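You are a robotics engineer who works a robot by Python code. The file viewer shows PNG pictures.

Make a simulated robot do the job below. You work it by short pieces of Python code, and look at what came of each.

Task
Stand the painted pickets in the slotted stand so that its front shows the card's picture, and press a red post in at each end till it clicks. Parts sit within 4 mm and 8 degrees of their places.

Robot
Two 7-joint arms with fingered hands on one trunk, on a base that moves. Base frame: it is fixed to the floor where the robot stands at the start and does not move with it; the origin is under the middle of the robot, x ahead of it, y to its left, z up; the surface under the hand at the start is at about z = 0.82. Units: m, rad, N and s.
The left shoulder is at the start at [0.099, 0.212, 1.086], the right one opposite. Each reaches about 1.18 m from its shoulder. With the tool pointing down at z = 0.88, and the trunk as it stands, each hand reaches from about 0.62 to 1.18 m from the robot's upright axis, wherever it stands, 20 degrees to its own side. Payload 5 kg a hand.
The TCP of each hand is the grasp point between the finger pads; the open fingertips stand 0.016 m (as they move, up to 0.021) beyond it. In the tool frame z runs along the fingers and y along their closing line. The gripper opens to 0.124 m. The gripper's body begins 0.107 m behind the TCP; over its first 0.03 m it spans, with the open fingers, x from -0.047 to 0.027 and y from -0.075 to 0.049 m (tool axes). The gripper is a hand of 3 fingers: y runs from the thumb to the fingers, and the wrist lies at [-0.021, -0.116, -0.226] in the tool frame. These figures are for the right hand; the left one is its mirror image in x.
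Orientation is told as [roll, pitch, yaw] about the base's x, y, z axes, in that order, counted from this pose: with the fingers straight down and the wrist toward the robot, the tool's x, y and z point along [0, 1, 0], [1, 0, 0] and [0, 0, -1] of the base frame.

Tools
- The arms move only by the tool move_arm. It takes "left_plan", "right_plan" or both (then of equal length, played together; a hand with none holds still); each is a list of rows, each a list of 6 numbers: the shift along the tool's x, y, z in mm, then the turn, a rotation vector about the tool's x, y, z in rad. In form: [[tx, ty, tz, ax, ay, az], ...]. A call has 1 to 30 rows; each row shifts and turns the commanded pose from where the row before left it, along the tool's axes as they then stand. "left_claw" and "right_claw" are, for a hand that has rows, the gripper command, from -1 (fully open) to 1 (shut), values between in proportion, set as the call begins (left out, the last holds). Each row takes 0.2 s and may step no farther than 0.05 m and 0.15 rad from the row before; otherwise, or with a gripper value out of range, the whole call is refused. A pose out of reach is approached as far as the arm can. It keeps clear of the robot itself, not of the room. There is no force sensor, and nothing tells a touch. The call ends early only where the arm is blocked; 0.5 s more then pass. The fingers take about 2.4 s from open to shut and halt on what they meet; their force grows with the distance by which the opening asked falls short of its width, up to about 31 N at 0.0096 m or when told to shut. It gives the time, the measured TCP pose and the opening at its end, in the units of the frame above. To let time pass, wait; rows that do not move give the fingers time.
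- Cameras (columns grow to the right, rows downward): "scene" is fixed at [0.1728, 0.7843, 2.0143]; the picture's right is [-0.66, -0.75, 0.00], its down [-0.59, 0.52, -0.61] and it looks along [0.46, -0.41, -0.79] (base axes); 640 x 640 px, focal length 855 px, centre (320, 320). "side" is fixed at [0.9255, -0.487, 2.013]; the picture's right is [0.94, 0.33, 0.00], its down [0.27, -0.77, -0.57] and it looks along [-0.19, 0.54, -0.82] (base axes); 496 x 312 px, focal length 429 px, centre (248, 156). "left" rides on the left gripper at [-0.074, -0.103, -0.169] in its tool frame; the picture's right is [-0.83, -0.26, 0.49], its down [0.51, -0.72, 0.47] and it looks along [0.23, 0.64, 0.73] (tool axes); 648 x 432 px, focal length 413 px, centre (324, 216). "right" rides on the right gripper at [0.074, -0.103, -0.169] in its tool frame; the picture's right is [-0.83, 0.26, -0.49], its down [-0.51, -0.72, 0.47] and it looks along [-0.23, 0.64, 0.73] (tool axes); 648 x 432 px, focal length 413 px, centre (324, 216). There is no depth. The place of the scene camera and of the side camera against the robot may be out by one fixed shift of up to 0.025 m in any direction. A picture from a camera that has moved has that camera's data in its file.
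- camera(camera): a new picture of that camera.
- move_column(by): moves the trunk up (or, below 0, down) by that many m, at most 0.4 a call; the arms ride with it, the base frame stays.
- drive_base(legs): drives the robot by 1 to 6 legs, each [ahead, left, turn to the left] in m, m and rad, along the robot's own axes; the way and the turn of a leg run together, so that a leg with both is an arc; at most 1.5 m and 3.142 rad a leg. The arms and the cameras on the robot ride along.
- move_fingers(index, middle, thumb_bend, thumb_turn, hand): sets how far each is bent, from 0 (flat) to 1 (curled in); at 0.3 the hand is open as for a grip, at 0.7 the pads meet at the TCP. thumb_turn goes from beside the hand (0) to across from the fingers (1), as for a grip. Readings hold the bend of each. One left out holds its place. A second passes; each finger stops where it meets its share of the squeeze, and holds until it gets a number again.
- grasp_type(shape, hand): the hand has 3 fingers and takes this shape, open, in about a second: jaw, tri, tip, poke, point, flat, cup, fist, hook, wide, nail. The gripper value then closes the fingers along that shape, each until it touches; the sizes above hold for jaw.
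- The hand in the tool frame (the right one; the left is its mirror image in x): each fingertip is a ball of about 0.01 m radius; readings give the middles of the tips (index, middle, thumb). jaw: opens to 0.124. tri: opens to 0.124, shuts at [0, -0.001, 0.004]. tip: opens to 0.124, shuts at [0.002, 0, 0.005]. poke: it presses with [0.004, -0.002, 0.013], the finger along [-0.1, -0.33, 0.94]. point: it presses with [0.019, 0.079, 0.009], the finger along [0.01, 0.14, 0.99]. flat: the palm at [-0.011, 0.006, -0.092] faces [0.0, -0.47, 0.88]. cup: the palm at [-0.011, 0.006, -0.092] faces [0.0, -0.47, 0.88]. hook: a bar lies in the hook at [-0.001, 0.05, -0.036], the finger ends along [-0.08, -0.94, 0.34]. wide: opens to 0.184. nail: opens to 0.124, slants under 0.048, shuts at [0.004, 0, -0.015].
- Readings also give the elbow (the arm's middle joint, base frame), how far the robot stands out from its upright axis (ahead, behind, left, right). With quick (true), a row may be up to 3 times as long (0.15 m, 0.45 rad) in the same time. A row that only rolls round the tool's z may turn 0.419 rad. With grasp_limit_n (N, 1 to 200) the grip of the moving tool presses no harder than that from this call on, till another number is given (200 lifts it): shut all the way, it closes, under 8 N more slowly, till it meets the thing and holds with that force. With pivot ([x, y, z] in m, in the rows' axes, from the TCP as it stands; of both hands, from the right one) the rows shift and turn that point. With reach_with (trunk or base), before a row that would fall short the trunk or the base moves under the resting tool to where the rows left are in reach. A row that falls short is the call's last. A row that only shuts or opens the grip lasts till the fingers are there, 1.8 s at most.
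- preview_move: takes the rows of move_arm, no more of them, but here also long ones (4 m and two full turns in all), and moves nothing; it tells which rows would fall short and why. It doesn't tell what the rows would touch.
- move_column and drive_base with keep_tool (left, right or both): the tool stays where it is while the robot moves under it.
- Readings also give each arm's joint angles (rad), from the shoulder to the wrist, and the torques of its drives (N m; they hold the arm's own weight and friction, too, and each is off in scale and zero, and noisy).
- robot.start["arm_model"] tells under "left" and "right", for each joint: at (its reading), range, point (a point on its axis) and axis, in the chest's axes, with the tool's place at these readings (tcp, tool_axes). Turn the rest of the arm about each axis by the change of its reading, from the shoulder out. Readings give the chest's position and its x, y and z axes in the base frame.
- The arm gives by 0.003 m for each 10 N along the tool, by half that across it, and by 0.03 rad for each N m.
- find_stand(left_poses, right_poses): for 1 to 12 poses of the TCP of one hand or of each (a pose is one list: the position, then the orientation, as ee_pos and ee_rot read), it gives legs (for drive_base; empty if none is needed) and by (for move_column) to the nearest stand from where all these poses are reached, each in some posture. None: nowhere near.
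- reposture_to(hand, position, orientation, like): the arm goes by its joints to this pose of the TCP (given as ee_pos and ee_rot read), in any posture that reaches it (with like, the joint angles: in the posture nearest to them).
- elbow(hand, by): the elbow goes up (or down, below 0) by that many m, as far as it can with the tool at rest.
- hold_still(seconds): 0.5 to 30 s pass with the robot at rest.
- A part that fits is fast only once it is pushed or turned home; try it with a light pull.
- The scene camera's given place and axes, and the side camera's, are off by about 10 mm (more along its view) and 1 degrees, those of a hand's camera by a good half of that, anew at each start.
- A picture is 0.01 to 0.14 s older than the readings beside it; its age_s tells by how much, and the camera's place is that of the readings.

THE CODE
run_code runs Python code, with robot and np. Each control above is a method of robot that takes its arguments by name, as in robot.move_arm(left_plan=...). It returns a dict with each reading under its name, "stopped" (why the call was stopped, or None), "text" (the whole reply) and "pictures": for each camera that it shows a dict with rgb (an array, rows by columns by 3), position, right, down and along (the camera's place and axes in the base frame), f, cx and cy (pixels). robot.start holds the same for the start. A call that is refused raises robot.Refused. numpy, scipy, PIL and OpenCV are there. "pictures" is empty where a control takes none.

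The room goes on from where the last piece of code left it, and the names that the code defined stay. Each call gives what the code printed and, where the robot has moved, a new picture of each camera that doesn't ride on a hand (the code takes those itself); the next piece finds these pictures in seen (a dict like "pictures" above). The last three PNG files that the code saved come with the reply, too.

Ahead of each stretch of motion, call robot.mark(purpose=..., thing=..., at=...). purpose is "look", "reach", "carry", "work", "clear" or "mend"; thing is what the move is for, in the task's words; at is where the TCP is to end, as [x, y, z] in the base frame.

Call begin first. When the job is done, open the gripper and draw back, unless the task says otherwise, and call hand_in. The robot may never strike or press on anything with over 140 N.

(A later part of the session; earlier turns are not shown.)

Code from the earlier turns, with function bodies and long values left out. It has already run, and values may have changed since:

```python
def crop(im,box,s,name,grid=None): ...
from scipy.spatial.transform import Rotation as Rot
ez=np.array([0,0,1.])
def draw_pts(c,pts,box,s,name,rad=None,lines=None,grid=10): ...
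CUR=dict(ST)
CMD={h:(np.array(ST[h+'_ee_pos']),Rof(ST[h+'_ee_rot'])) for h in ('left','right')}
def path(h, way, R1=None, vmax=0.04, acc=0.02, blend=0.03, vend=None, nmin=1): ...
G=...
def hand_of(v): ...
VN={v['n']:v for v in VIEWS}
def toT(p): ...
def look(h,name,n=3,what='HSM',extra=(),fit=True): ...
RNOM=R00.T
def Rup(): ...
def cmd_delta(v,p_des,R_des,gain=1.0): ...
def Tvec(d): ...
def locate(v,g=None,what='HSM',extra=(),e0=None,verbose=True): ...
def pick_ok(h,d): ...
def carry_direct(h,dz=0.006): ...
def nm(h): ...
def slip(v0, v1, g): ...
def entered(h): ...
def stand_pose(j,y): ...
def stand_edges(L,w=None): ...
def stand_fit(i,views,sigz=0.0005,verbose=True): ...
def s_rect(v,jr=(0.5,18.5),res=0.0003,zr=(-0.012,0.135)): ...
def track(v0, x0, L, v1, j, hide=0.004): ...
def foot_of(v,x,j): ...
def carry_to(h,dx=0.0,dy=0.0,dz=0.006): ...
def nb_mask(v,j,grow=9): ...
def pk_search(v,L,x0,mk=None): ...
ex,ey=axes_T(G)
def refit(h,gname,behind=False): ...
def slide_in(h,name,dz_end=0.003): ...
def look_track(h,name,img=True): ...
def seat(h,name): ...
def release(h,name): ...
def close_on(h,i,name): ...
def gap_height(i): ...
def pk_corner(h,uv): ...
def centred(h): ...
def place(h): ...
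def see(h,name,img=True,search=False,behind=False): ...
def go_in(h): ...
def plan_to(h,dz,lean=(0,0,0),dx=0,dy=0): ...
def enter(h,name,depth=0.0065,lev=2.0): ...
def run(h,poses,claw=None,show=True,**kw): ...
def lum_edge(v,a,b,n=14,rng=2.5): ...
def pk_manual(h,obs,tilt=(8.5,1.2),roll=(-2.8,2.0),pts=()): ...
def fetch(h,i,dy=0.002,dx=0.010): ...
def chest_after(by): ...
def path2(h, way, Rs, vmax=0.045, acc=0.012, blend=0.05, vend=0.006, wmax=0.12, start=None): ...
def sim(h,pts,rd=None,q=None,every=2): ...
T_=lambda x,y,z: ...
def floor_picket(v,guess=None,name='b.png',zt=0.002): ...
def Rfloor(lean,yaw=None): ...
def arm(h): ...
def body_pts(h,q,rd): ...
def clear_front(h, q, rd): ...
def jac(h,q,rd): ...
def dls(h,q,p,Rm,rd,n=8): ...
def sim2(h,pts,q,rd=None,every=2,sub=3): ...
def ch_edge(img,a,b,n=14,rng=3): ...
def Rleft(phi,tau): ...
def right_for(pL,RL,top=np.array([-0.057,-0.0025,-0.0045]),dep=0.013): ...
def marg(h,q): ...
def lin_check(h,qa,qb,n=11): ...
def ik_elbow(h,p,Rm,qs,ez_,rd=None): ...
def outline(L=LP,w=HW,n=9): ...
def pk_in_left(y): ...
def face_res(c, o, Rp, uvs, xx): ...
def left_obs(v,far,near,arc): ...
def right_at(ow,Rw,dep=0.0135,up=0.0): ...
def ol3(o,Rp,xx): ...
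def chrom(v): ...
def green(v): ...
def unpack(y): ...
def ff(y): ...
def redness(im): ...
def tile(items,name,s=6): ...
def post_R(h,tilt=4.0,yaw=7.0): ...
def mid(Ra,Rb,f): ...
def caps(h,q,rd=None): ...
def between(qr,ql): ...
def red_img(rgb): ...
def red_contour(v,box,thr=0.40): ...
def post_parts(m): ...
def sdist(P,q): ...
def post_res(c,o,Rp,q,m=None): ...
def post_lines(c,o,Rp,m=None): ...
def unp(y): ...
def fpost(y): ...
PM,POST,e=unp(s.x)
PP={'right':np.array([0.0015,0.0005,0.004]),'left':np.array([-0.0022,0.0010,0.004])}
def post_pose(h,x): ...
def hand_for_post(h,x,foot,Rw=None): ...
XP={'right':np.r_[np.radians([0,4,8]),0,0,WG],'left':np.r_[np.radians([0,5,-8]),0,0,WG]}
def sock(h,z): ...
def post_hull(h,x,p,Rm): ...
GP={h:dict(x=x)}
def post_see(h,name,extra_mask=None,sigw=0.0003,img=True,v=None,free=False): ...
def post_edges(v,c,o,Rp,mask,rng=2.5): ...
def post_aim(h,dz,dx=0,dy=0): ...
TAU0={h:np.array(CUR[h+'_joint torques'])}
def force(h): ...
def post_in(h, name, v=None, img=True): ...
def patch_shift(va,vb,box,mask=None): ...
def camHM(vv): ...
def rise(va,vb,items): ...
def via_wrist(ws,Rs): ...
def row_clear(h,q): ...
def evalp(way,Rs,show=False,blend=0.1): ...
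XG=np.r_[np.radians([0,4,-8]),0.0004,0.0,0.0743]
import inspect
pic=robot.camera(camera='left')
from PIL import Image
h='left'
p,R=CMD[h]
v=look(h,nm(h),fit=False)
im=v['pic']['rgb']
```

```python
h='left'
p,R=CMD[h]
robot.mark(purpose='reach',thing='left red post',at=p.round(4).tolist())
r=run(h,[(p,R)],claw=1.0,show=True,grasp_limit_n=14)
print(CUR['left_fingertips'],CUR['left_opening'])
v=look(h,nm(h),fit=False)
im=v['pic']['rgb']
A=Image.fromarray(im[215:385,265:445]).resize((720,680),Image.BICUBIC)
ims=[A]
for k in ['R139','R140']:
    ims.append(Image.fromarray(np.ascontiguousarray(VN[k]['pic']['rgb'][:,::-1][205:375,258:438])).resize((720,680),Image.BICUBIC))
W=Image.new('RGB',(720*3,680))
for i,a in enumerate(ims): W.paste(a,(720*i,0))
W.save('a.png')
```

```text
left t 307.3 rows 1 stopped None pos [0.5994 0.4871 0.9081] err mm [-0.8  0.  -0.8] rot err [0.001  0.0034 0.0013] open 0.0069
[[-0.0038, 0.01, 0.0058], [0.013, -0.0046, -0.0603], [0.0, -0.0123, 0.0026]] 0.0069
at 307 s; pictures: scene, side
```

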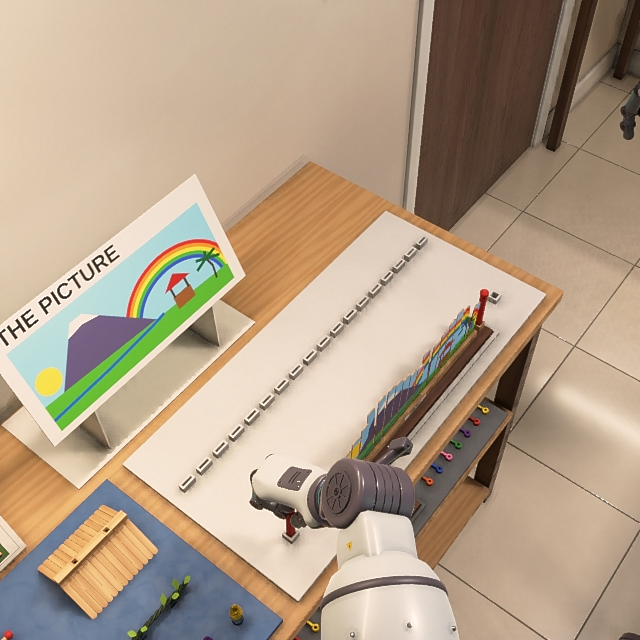

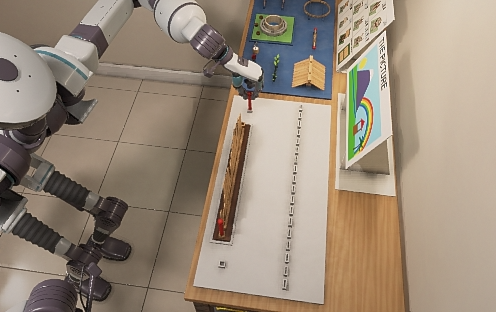

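View /workdir/runs/start0/a.png

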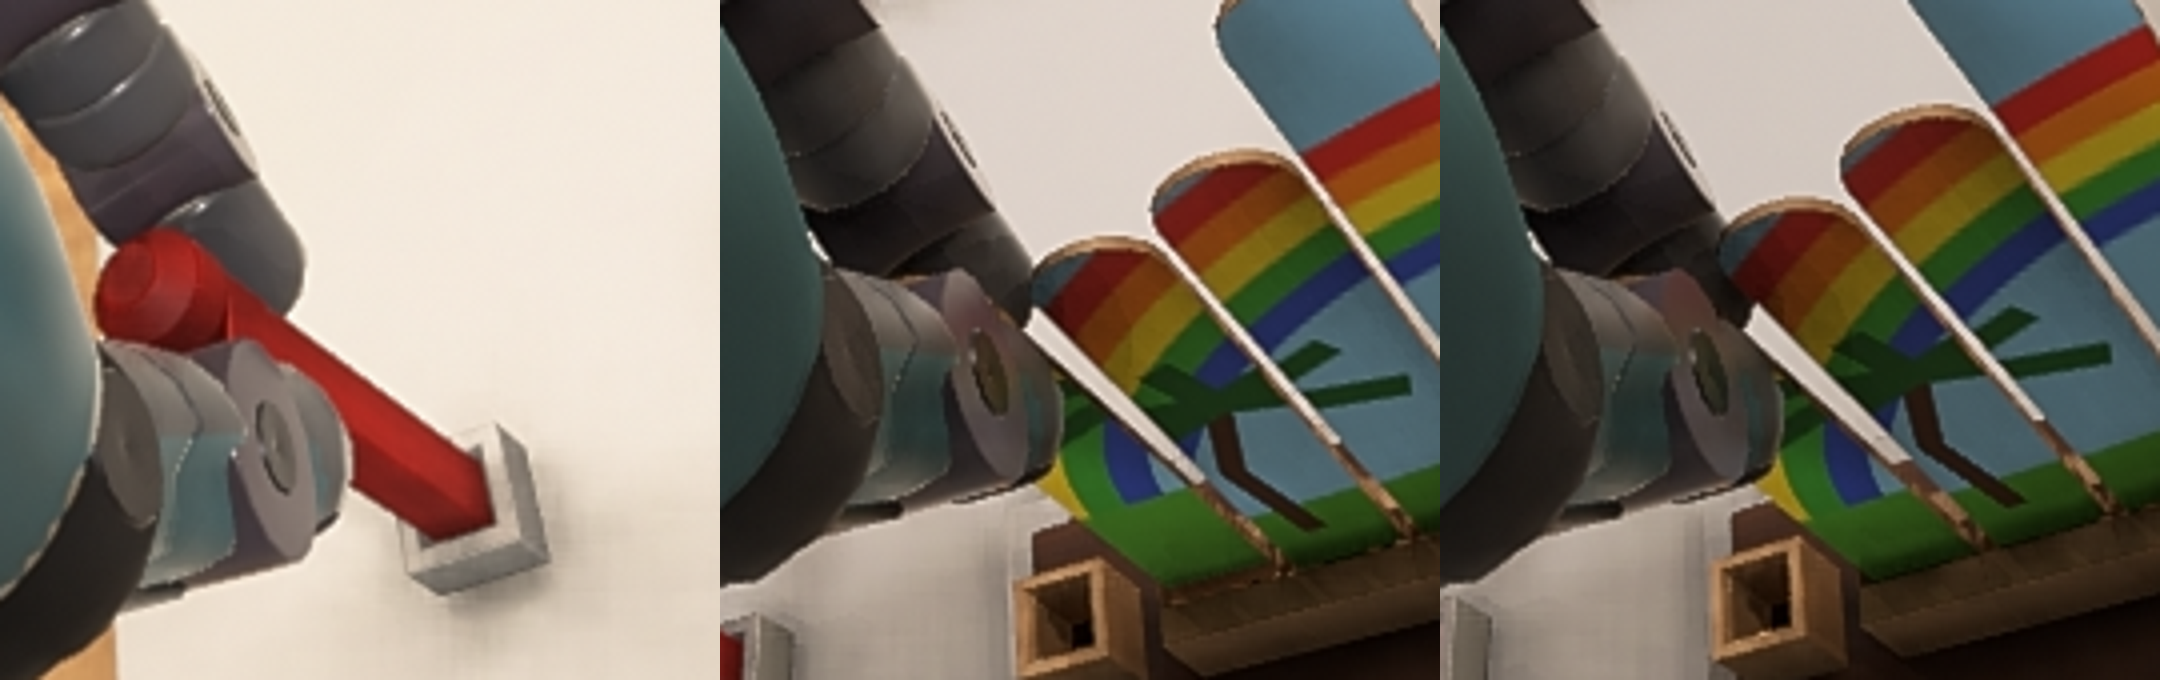

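```python
h='left'
vL=VN[[k for k in VN if k.startswith('L')][-1]]
print(vL['n'])
ims=[Image.fromarray(vL['pic']['rgb'][215:385,265:445]).resize((540,510),Image.BICUBIC)]
for k in ['R142','R143','R144']:
    ims.append(Image.fromarray(np.ascontiguousarray(VN[k]['pic']['rgb'][:,::-1][205:375,258:438])).resize((540,510),Image.BICUBIC))
W=Image.new('RGB',(1080,1020))
for i,a in enumerate(ims): W.paste(a,(540*(i%2),510*(i//2)))
W.save('b.png')
x=XP['left'].copy(); x[5]=0.0748
vL['extra']=[post_hull(h,x,vL['p0'],vL['R0'])]; locate(vL,extra=vL['extra'],verbose=True)
p,Rm=hand_of(vL)
o,Rw=POST['L']
print('pinch on post',(Rw.T@(p+Rm@PP[h]-o)*1000).round(2), 'in-hand',np.degrees(Rot.from_matrix(RNOM.T@Rm.T@Rw).as_rotvec()).round(1))
draw_pts(vL['cam'],[],(275,245,435,385),7,'a.png',lines=post_lines(vL['cam'],o,Rw))
```

```text
L158
L158 n 520 mad 0.17 e [-0.5 -1.   0.4  0.5 -0.2  0.1]
pinch on post [-0.18  1.29 74.44] in-hand [ 0.   4.1 -9.2]
at 307 s; pictures: b.png, a.png
```

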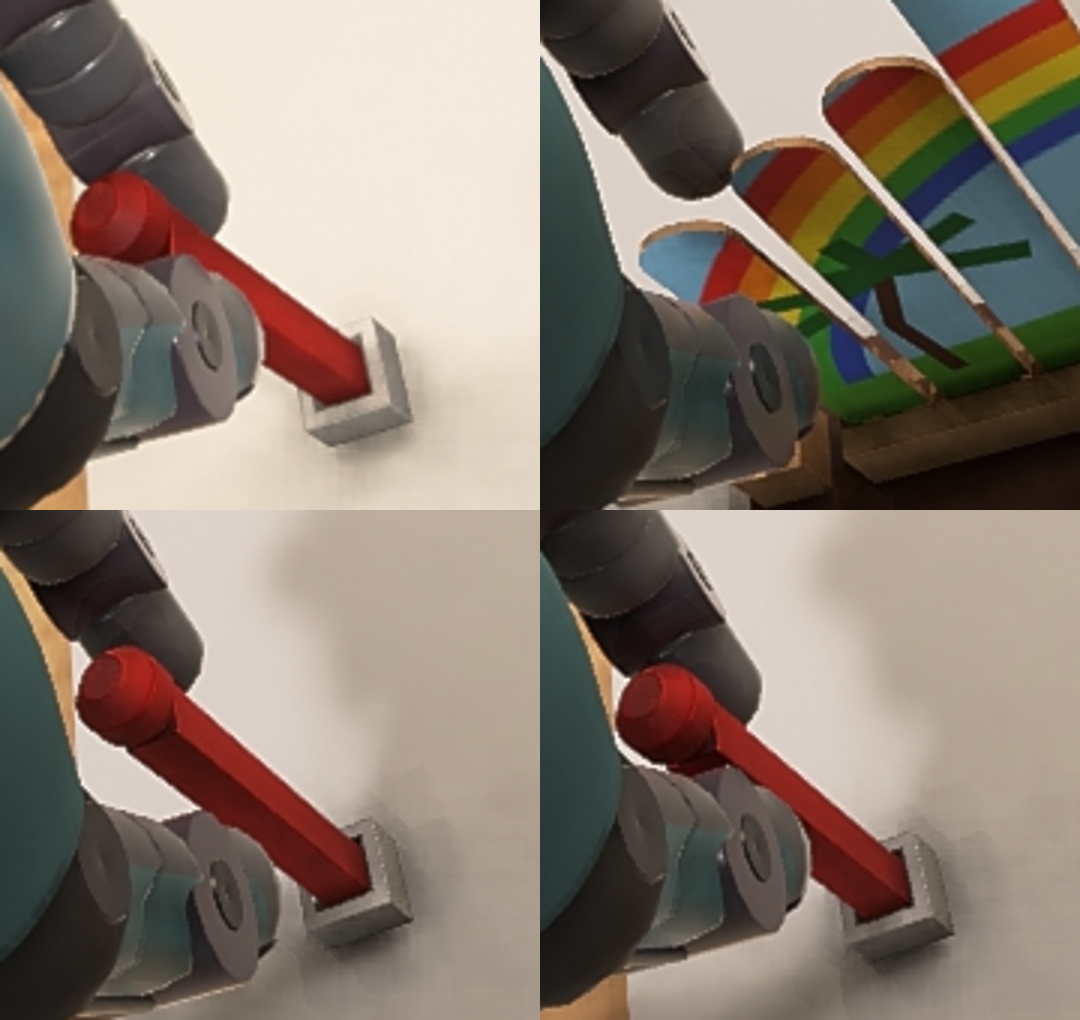

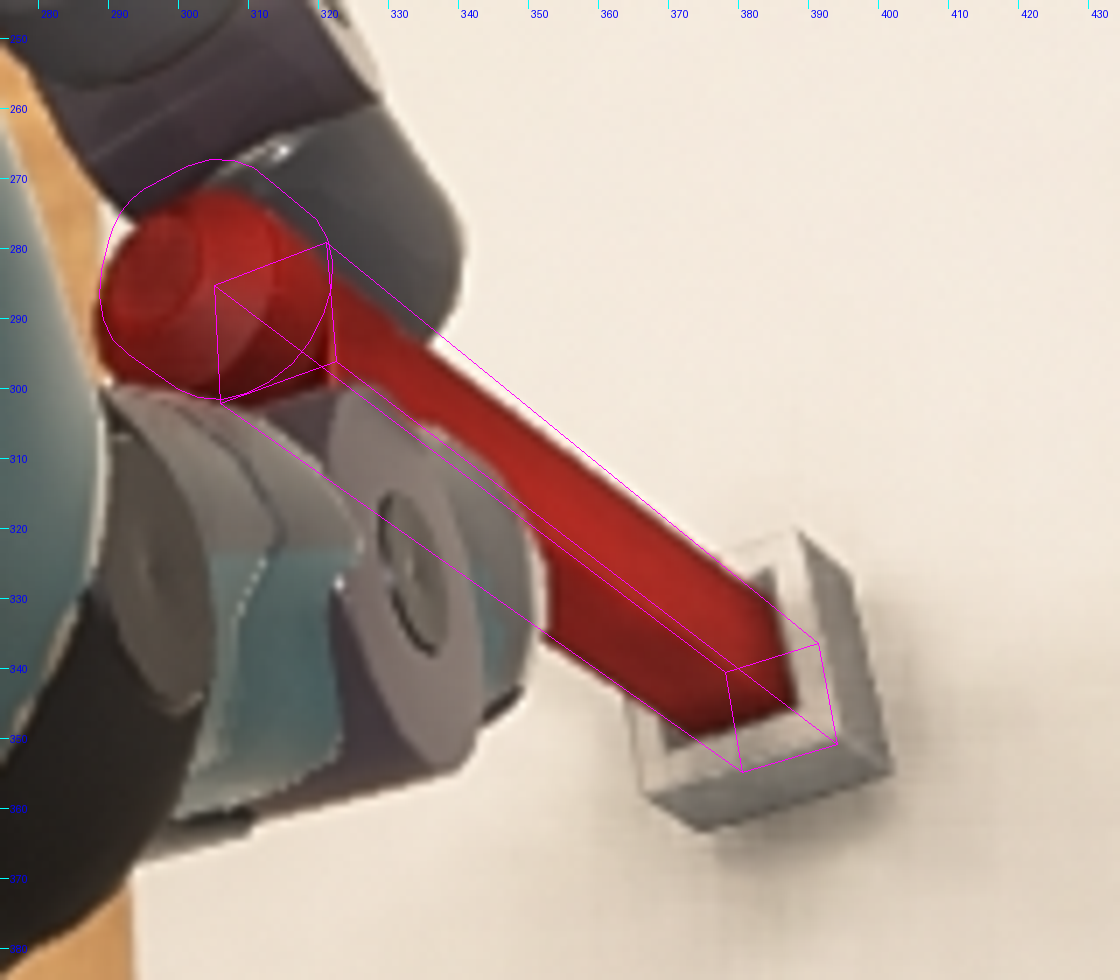

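```python
h='left'
x=XP['left'].copy(); x[5]=0.0744
XP['left'][5]=0.0744
GP['left']=dict(x=x)
p0,R0=CMD[h]
p1,R1=hand_for_post(h,x,sock(h,G['zs']+0.005))
print(toT(p0).round(4),toT(p1).round(4),np.degrees(Rot.from_matrix(R0.T@R1).as_rotvec()).round(1))
pts=path(h,[p0+ez*0.048,p1+ez*0.012,p1],R1,vmax=0.03,acc=0.008,blend=[0.025,0.02],vend=0.003)
for p,R in pts:
    o,Rp=post_pose(h,x); print((toT(p+R@o)*1000).round(1))
robot.mark(purpose='carry',thing='left red post',at=p1.round(4).tolist())
r=run(h,pts)
print(CUR['left_fingertips'],CUR['left_opening'])
v=post_see(h,nm(h))
Image.fromarray(v['pic']['rgb']).save('b.png')
```

```text
[-0.1805  0.291   0.9089] [-0.1958  0.2078  0.9403] [-2.   1.5 -2.9]
[-181.8  287.8  838.1]
[-181.5  288.   853.1]
[-182.4  280.7  873.2]
[-186.8  254.4  876.7]
[-190.8  229.9  875.3]
[-193.6  213.1  872.3]
[-194.6  206.9  864.8]
[-194.6  206.6  862. ]
left t 309.2 rows 8 stopped None pos [0.6012 0.4015 0.9381] err mm [ 0.7 -1.  -2.2] rot err [-0.0025  0.0007  0.0017] open 0.0066
[[-0.0038, 0.01, 0.0058], [0.0131, -0.0025, -0.0703], [0.0, -0.0123, 0.0026]] 0.0066
L159 n 108 mad 0.20 in hand [ -0.9   3.6 -11.6] [ 0.6  1.2 74.3] | foot - socket [ 2.87 -0.47  4.43] lean [ 0.7 -2.3 -0.5] | hand - cmd [ 0.5 -0.2 -0.7]
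at 309 s; pictures: scene, side, a.png, b.png
```

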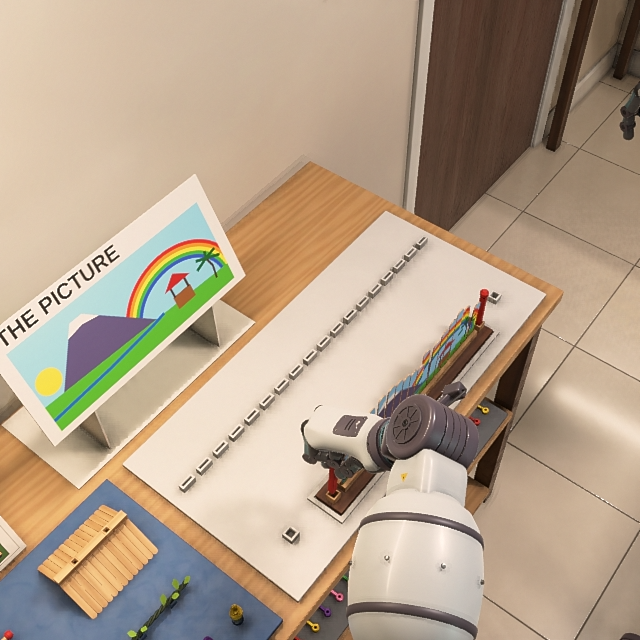

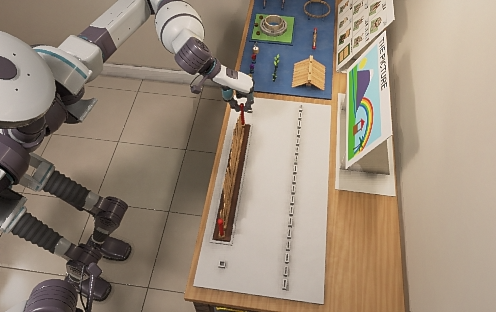

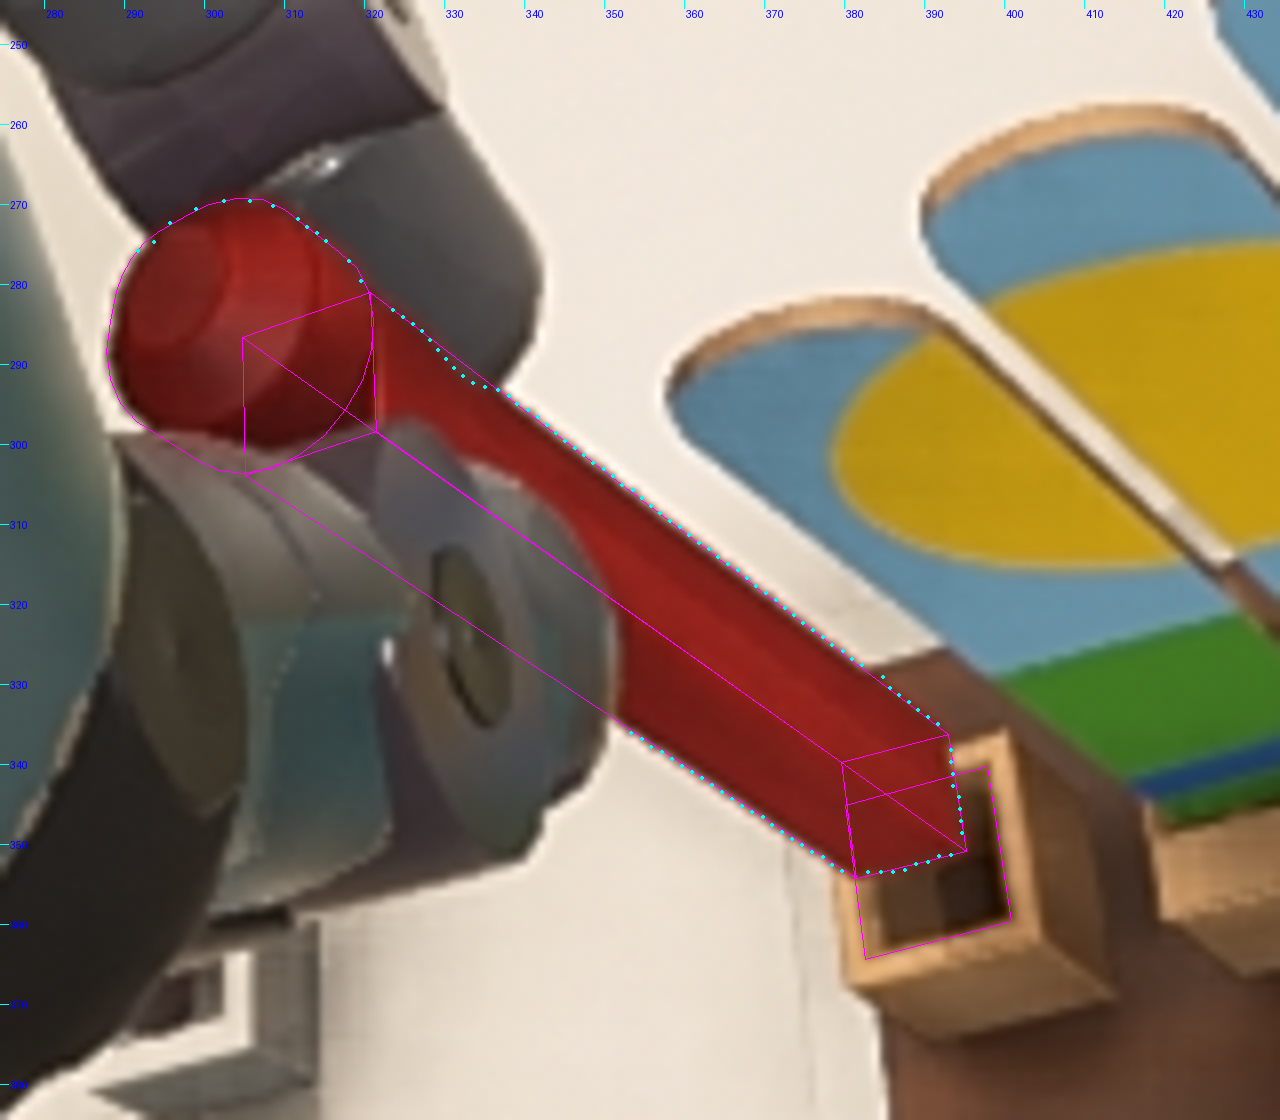

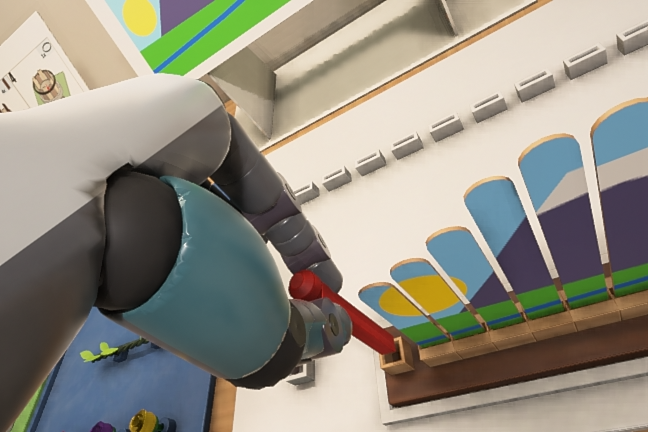

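```python
h='left'
p,R=post_aim(h,0.002,dx=0.0002,dy=-0.0005)
print(((toT(p)-toT(CMD[h][0]))*1000).round(1), np.degrees(Rot.from_matrix(CMD[h][1].T@R).as_rotvec()).round(1))
robot.mark(purpose='carry',thing='left red post',at=p.round(4).tolist())
r=run(h,path(h,[p],R,vmax=0.004,acc=0.004,nmin=2))
v=post_see(h,nm(h))
```

```text
[ 0.5  0.9 -2.4] [ 2.4 -0.2 -0.5]
left t 310.0 rows 2 stopped None pos [0.602  0.4036 0.9376] err mm [ 1.2  0.1 -0.4] rot err [-0.0023  0.0011  0.0002] open 0.0066
L160 n 116 mad 0.20 in hand [ -1.9   4.7 -11. ] [ 1.1  2.  74.3] | foot - socket [-2.03 -2.75  2.13] lean [-1.   1.   0.5] | hand - cmd [ 0.1 -0.3 -0.7]
at 310 s; pictures: scene, side, a.png
```

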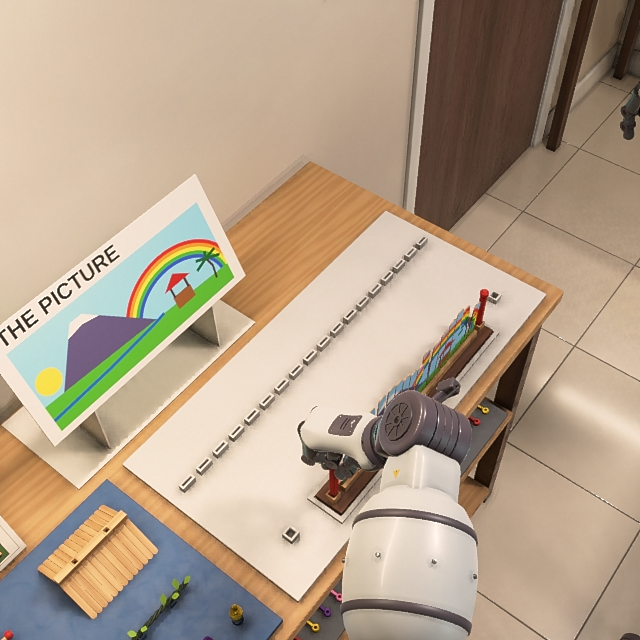

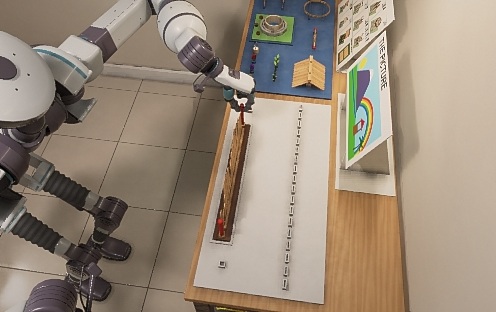

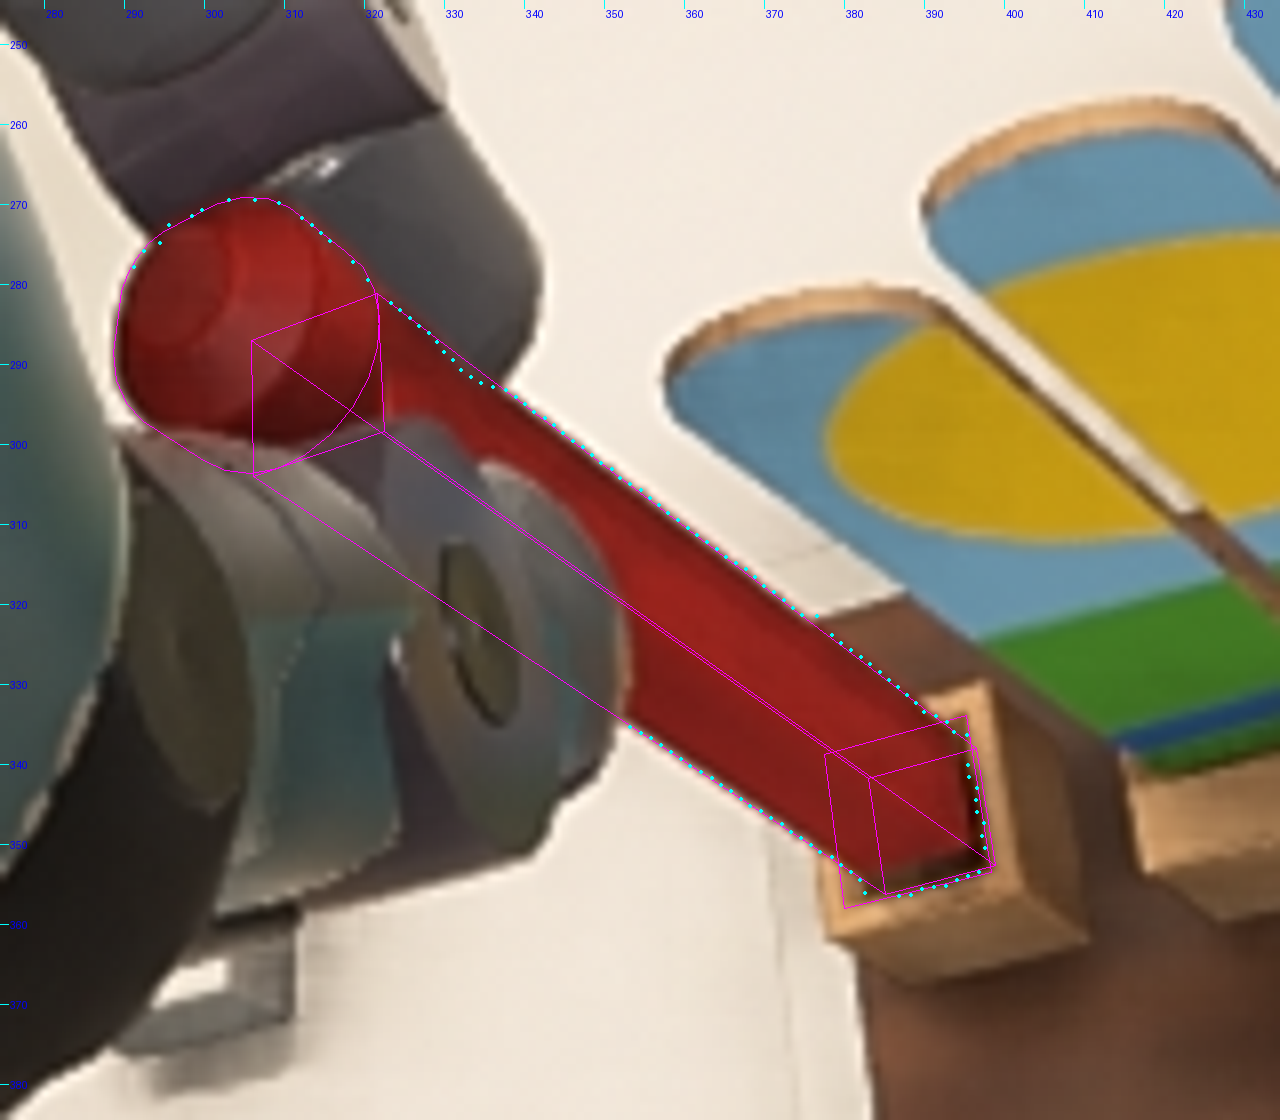

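```python
h='left'
GP[h]['x']=XP['left'].copy()
post_see(h,None,v=VN['L159'],img=False)
xg=GP[h]['x'].copy()
v=VN['L160']; p,Rm=hand_of(v); o,Rp=post_pose(h,xg); ow,Rw=p+Rm@o,Rm@Rp
print('foot - socket',((toT(ow)-toT(sock(h,G['zs'])))*1000).round(2),'lean',np.degrees(Rot.from_matrix(Rup().T@Rw).as_rotvec()).round(1))
GP[h].update(x=xg,v=v)
si=0.0055
sq=[sock(h,G['zs'])+Tvec([0.0002+dx*si,-0.0005+dy*si,0]) for dx,dy in ((1,1),(1,-1),(-1,-1),(-1,1),(1,1))]
d=(ow[2]-G['zs'])
ft=[ow-Rw[:,2]*d+Rw@np.array([dx*0.0046,dy*0.0046,0]) for dx,dy in ((1,1),(1,-1),(-1,-1),(-1,1),(1,1))]
draw_pts(v['cam'],[],(360,315,420,375),16,'a.png',lines=post_lines(v['cam'],ow,Rw)+[sq])
draw_pts(v['cam'],[],(360,315,420,375),16,'b.png',lines=[sq,ft])
```

```text
L159 n 108 mad 0.20 in hand [ -0.9   3.6 -11.6] [ 0.6  1.2 74.3] | foot - socket [ 2.87 -0.47  4.43] lean [ 0.7 -2.3 -0.5] | hand - cmd [ 0.1 -1.1  1.6]
foot - socket [-0.33 -0.61  2.08] lean [ 0.   0.  -0.1]
at 310 s; pictures: a.png, b.png
```

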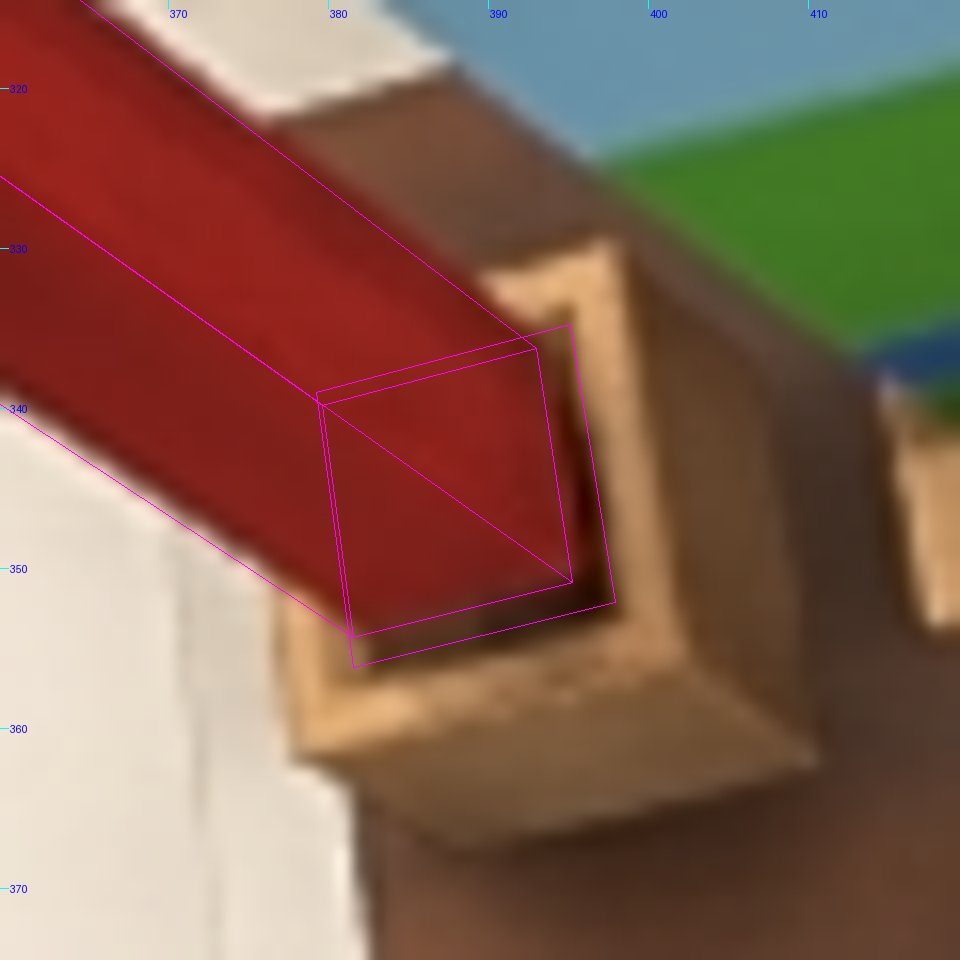

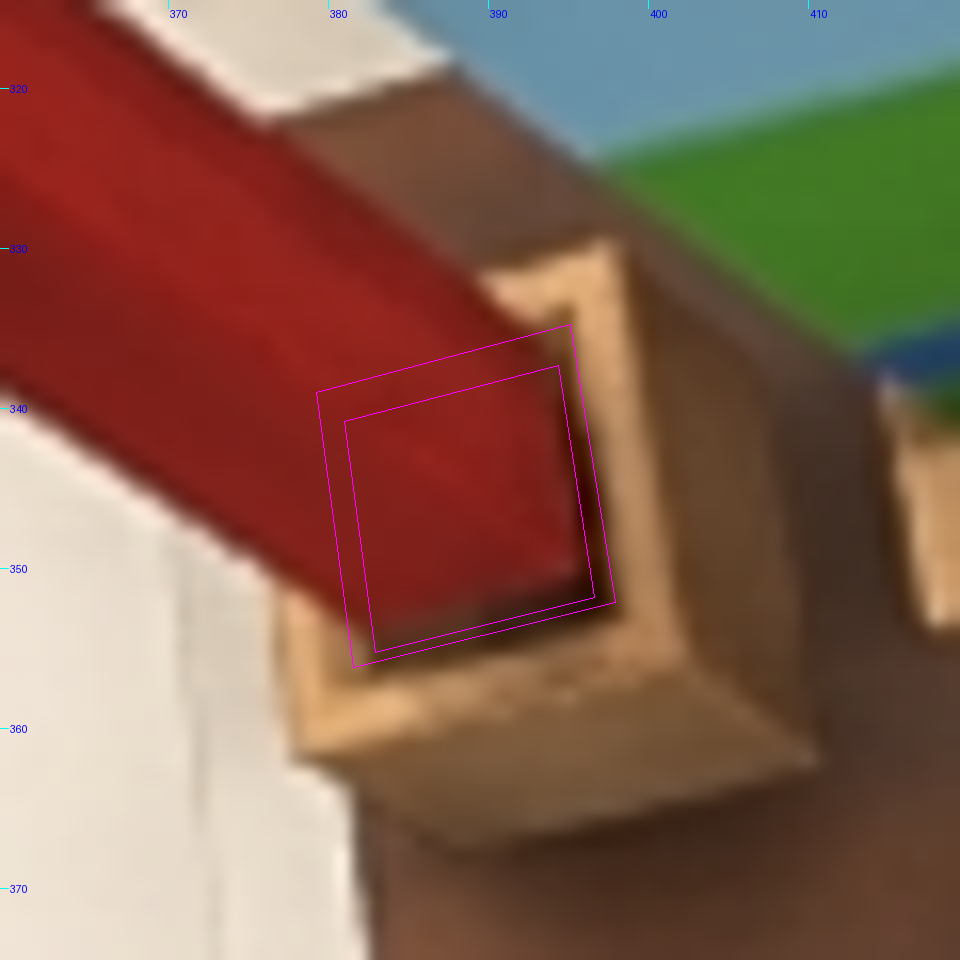

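```python
h='left'
TAU0[h]=np.array(CUR['left_joint torques']); GP[h]['x0']=GP[h]['x'].copy()
p,R=CMD[h]
p1=p-ez*0.0165+ex*0.0002
robot.mark(purpose='work',thing='left red post',at=p1.round(4).tolist())
r=run(h,path(h,[p1],R,vmax=0.004,acc=0.002,vend=0.002))
post_in(h,nm(h))
print(CUR['left_opening'])
```

```text
left t 311.5 rows 6 stopped None pos [0.6008 0.4039 0.9218] err mm [-0.2  0.4  0.3] rot err [-0.0023  0.0011  0.0002] open 0.0066
L161 foot depth mm -13.77 (by the hand -13.65) lean [-0.3 -0.4  0. ] off [ 0.1 -0.4] hand - cmd [-0.3  0.8  0.1] force [ 0.1 -0.3 -0.3] tips [-0.0038, 0.01, 0.0058] [-0.0005, -0.0119, 0.0019]
0.0066
at 311 s; pictures: scene, side, a.png
```

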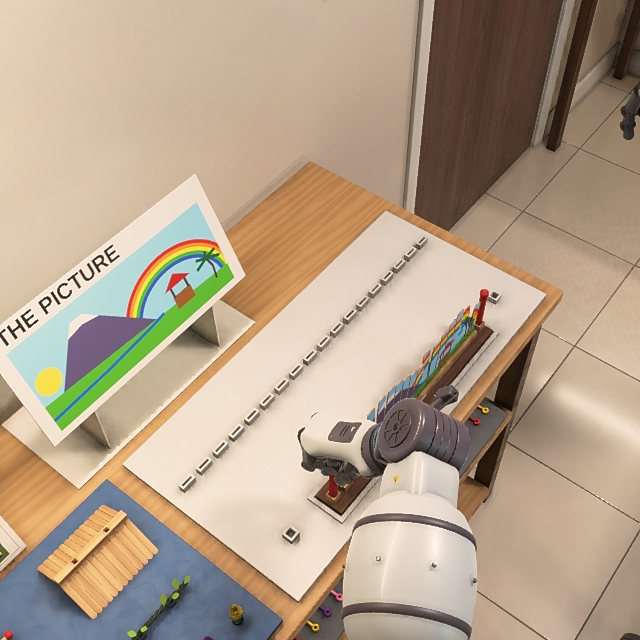

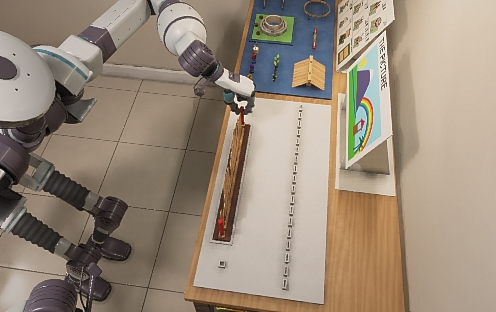

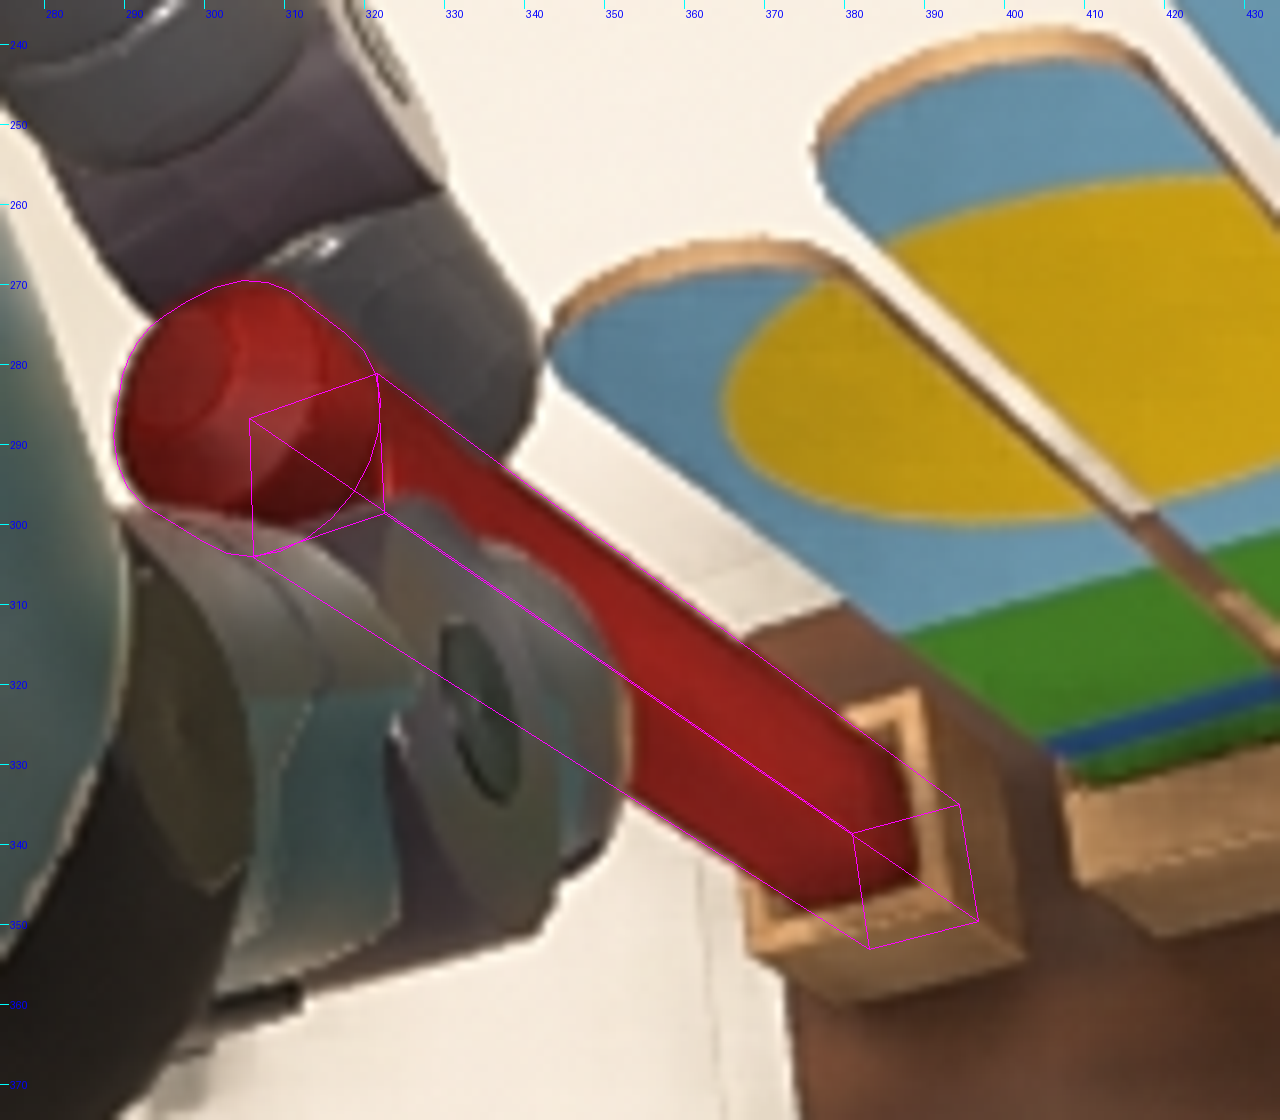

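```python
h='left'
p,R=CMD[h]
P_IN=p.copy()
p1=p-ez*0.012
robot.mark(purpose='work',thing='left red post',at=p1.round(4).tolist())
r=run(h,path(h,[p1],R,vmax=0.003,acc=0.0015,vend=0.0015),claw=1.0,grasp_limit_n=24)
post_in(h,nm(h))
print(CUR['left_opening'])
```

```text
left t 313.0 rows 6 stopped None pos [0.6001 0.4032 0.9184] err mm [-0.9 -0.3  8.9] rot err [-0.0017 -0.0084  0.001 ] open 0.0055
L162 foot depth mm -15.63 (by the hand -17.44) lean [ 0.  -0.1 -0. ] off [ 0.  -0.2] hand - cmd [0.1 0.4 8.3] force [ -4.1  -1.3 -18. ] tips [-0.0038, 0.01, 0.0058] [0.0009, -0.0125, 0.0024]
0.0055
at 313 s; pictures: scene, side, a.png
```

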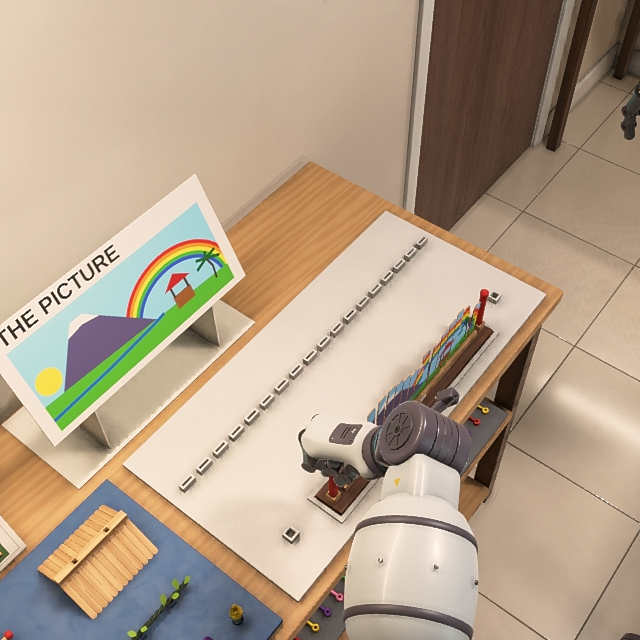

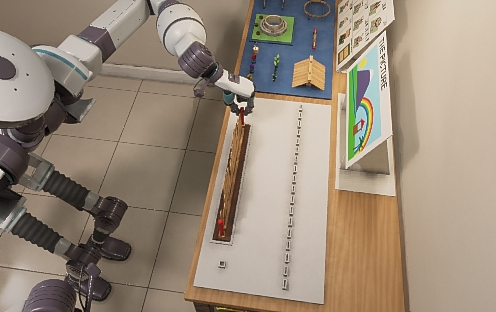

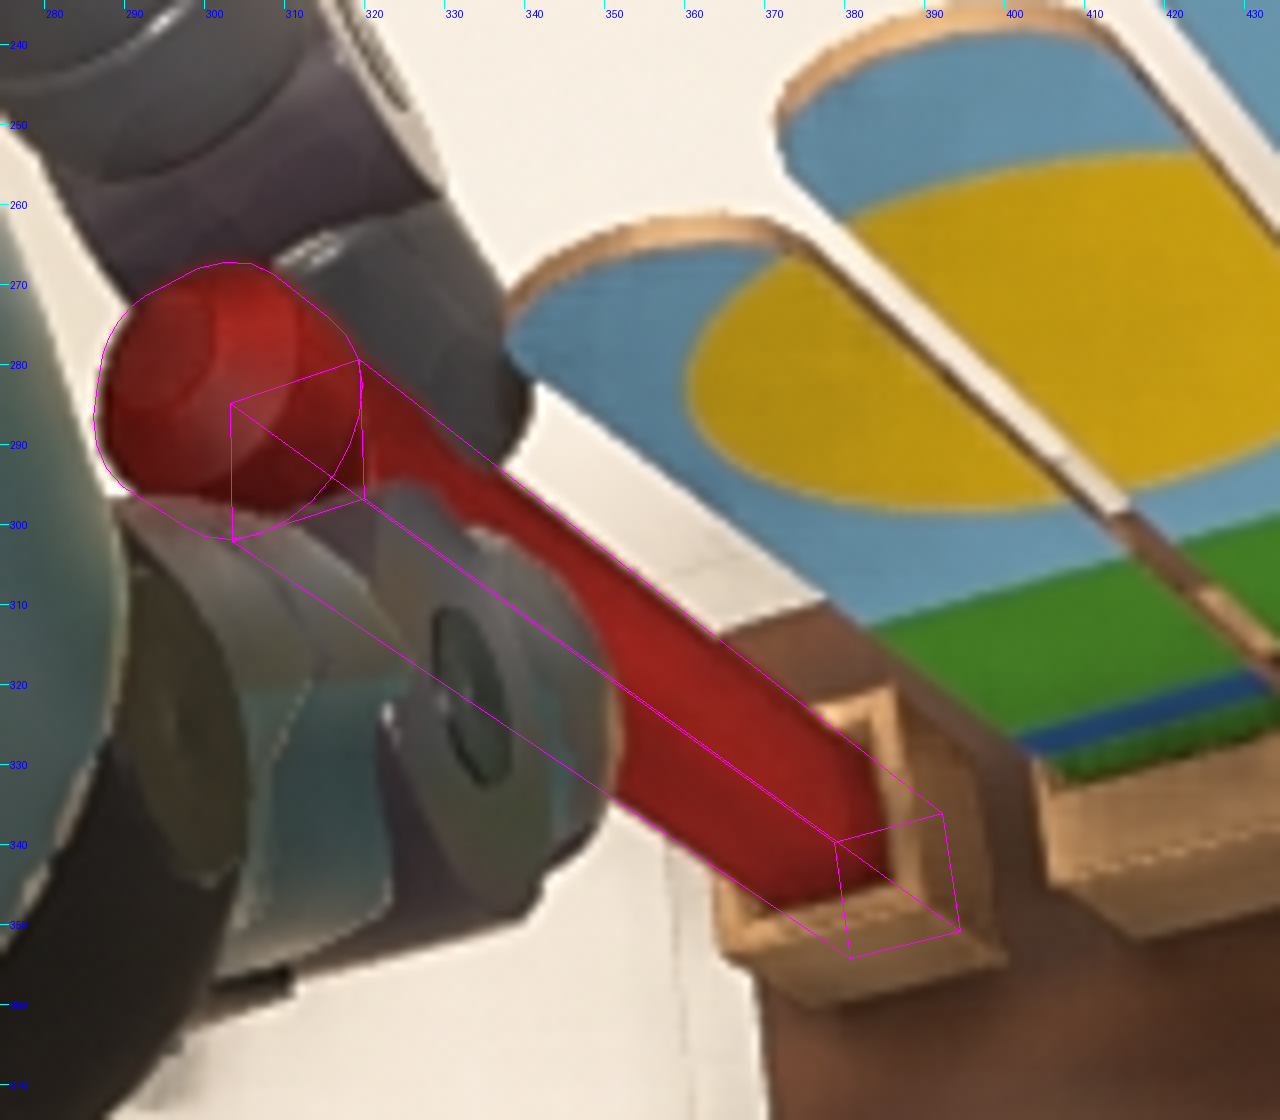

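```python
h='left'
p,R=CMD[h]
p1=P_IN+ez*0.0003
robot.mark(purpose='work',thing='left red post',at=p1.round(4).tolist())
r=run(h,path(h,[p1],R,vmax=0.004,acc=0.002,vend=0.001))
post_in(h,nm(h))
vb=GP[h]['vin']; va=VN['L161']
Image.fromarray(vb['pic']['rgb']).save('b.png')
rise(va,vb,[('socket',(392,322,404,356),G['zs']-0.005),('rail',(408,326,440,352),G['zr']-0.005),('picket1',(360,262,420,302),G['zr']+0.05),('picket2',(395,236,440,270),G['zr']+0.06),('holders',(440,95,530,140),G['zm']+0.01)])
```

```text
left t 314.1 rows 5 stopped None pos [0.6023 0.4042 0.9205] err mm [ 1.3  0.7 -1.3] rot err [-0.0023  0.0011  0.0012] open 0.0048
L163 foot depth mm -15.23 (by the hand -16.38) lean [ 0.  0. -0.] off [ 0.  -0.2] hand - cmd [ 0.2  0.4 -2.9] force [-0.3  0.3  2. ] tips [-0.005, 0.0108, 0.0048] [0.0009, -0.0125, 0.0024]
socket   seen [-2.75 -0.88] if at rest [-2.76 -0.84] per mm up [-0.69 -0.52] -> rise mm 0.0 across px -0.03
rail     seen [-2.44 -0.57] if at rest [-2.66 -0.83] per mm up [-0.64 -0.54] -> rise mm -0.4 across px 0.06
picket1  seen [-3.53 -1.64] if at rest [-3.33 -1.38] per mm up [-0.86 -0.83] -> rise mm 0.3 across px -0.05
picket2  seen [-3.11 -1.81] if at rest [-3.23 -1.68] per mm up [-0.82 -0.99] -> rise mm 0.0 across px -0.18
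holders  seen [-2.63 -1.74] if at rest [-1.43 -2.07] per mm up [-0.35 -0.9 ] -> rise mm 0.1 across px 1.24
at 314 s; pictures: scene, side, a.png, b.png
```

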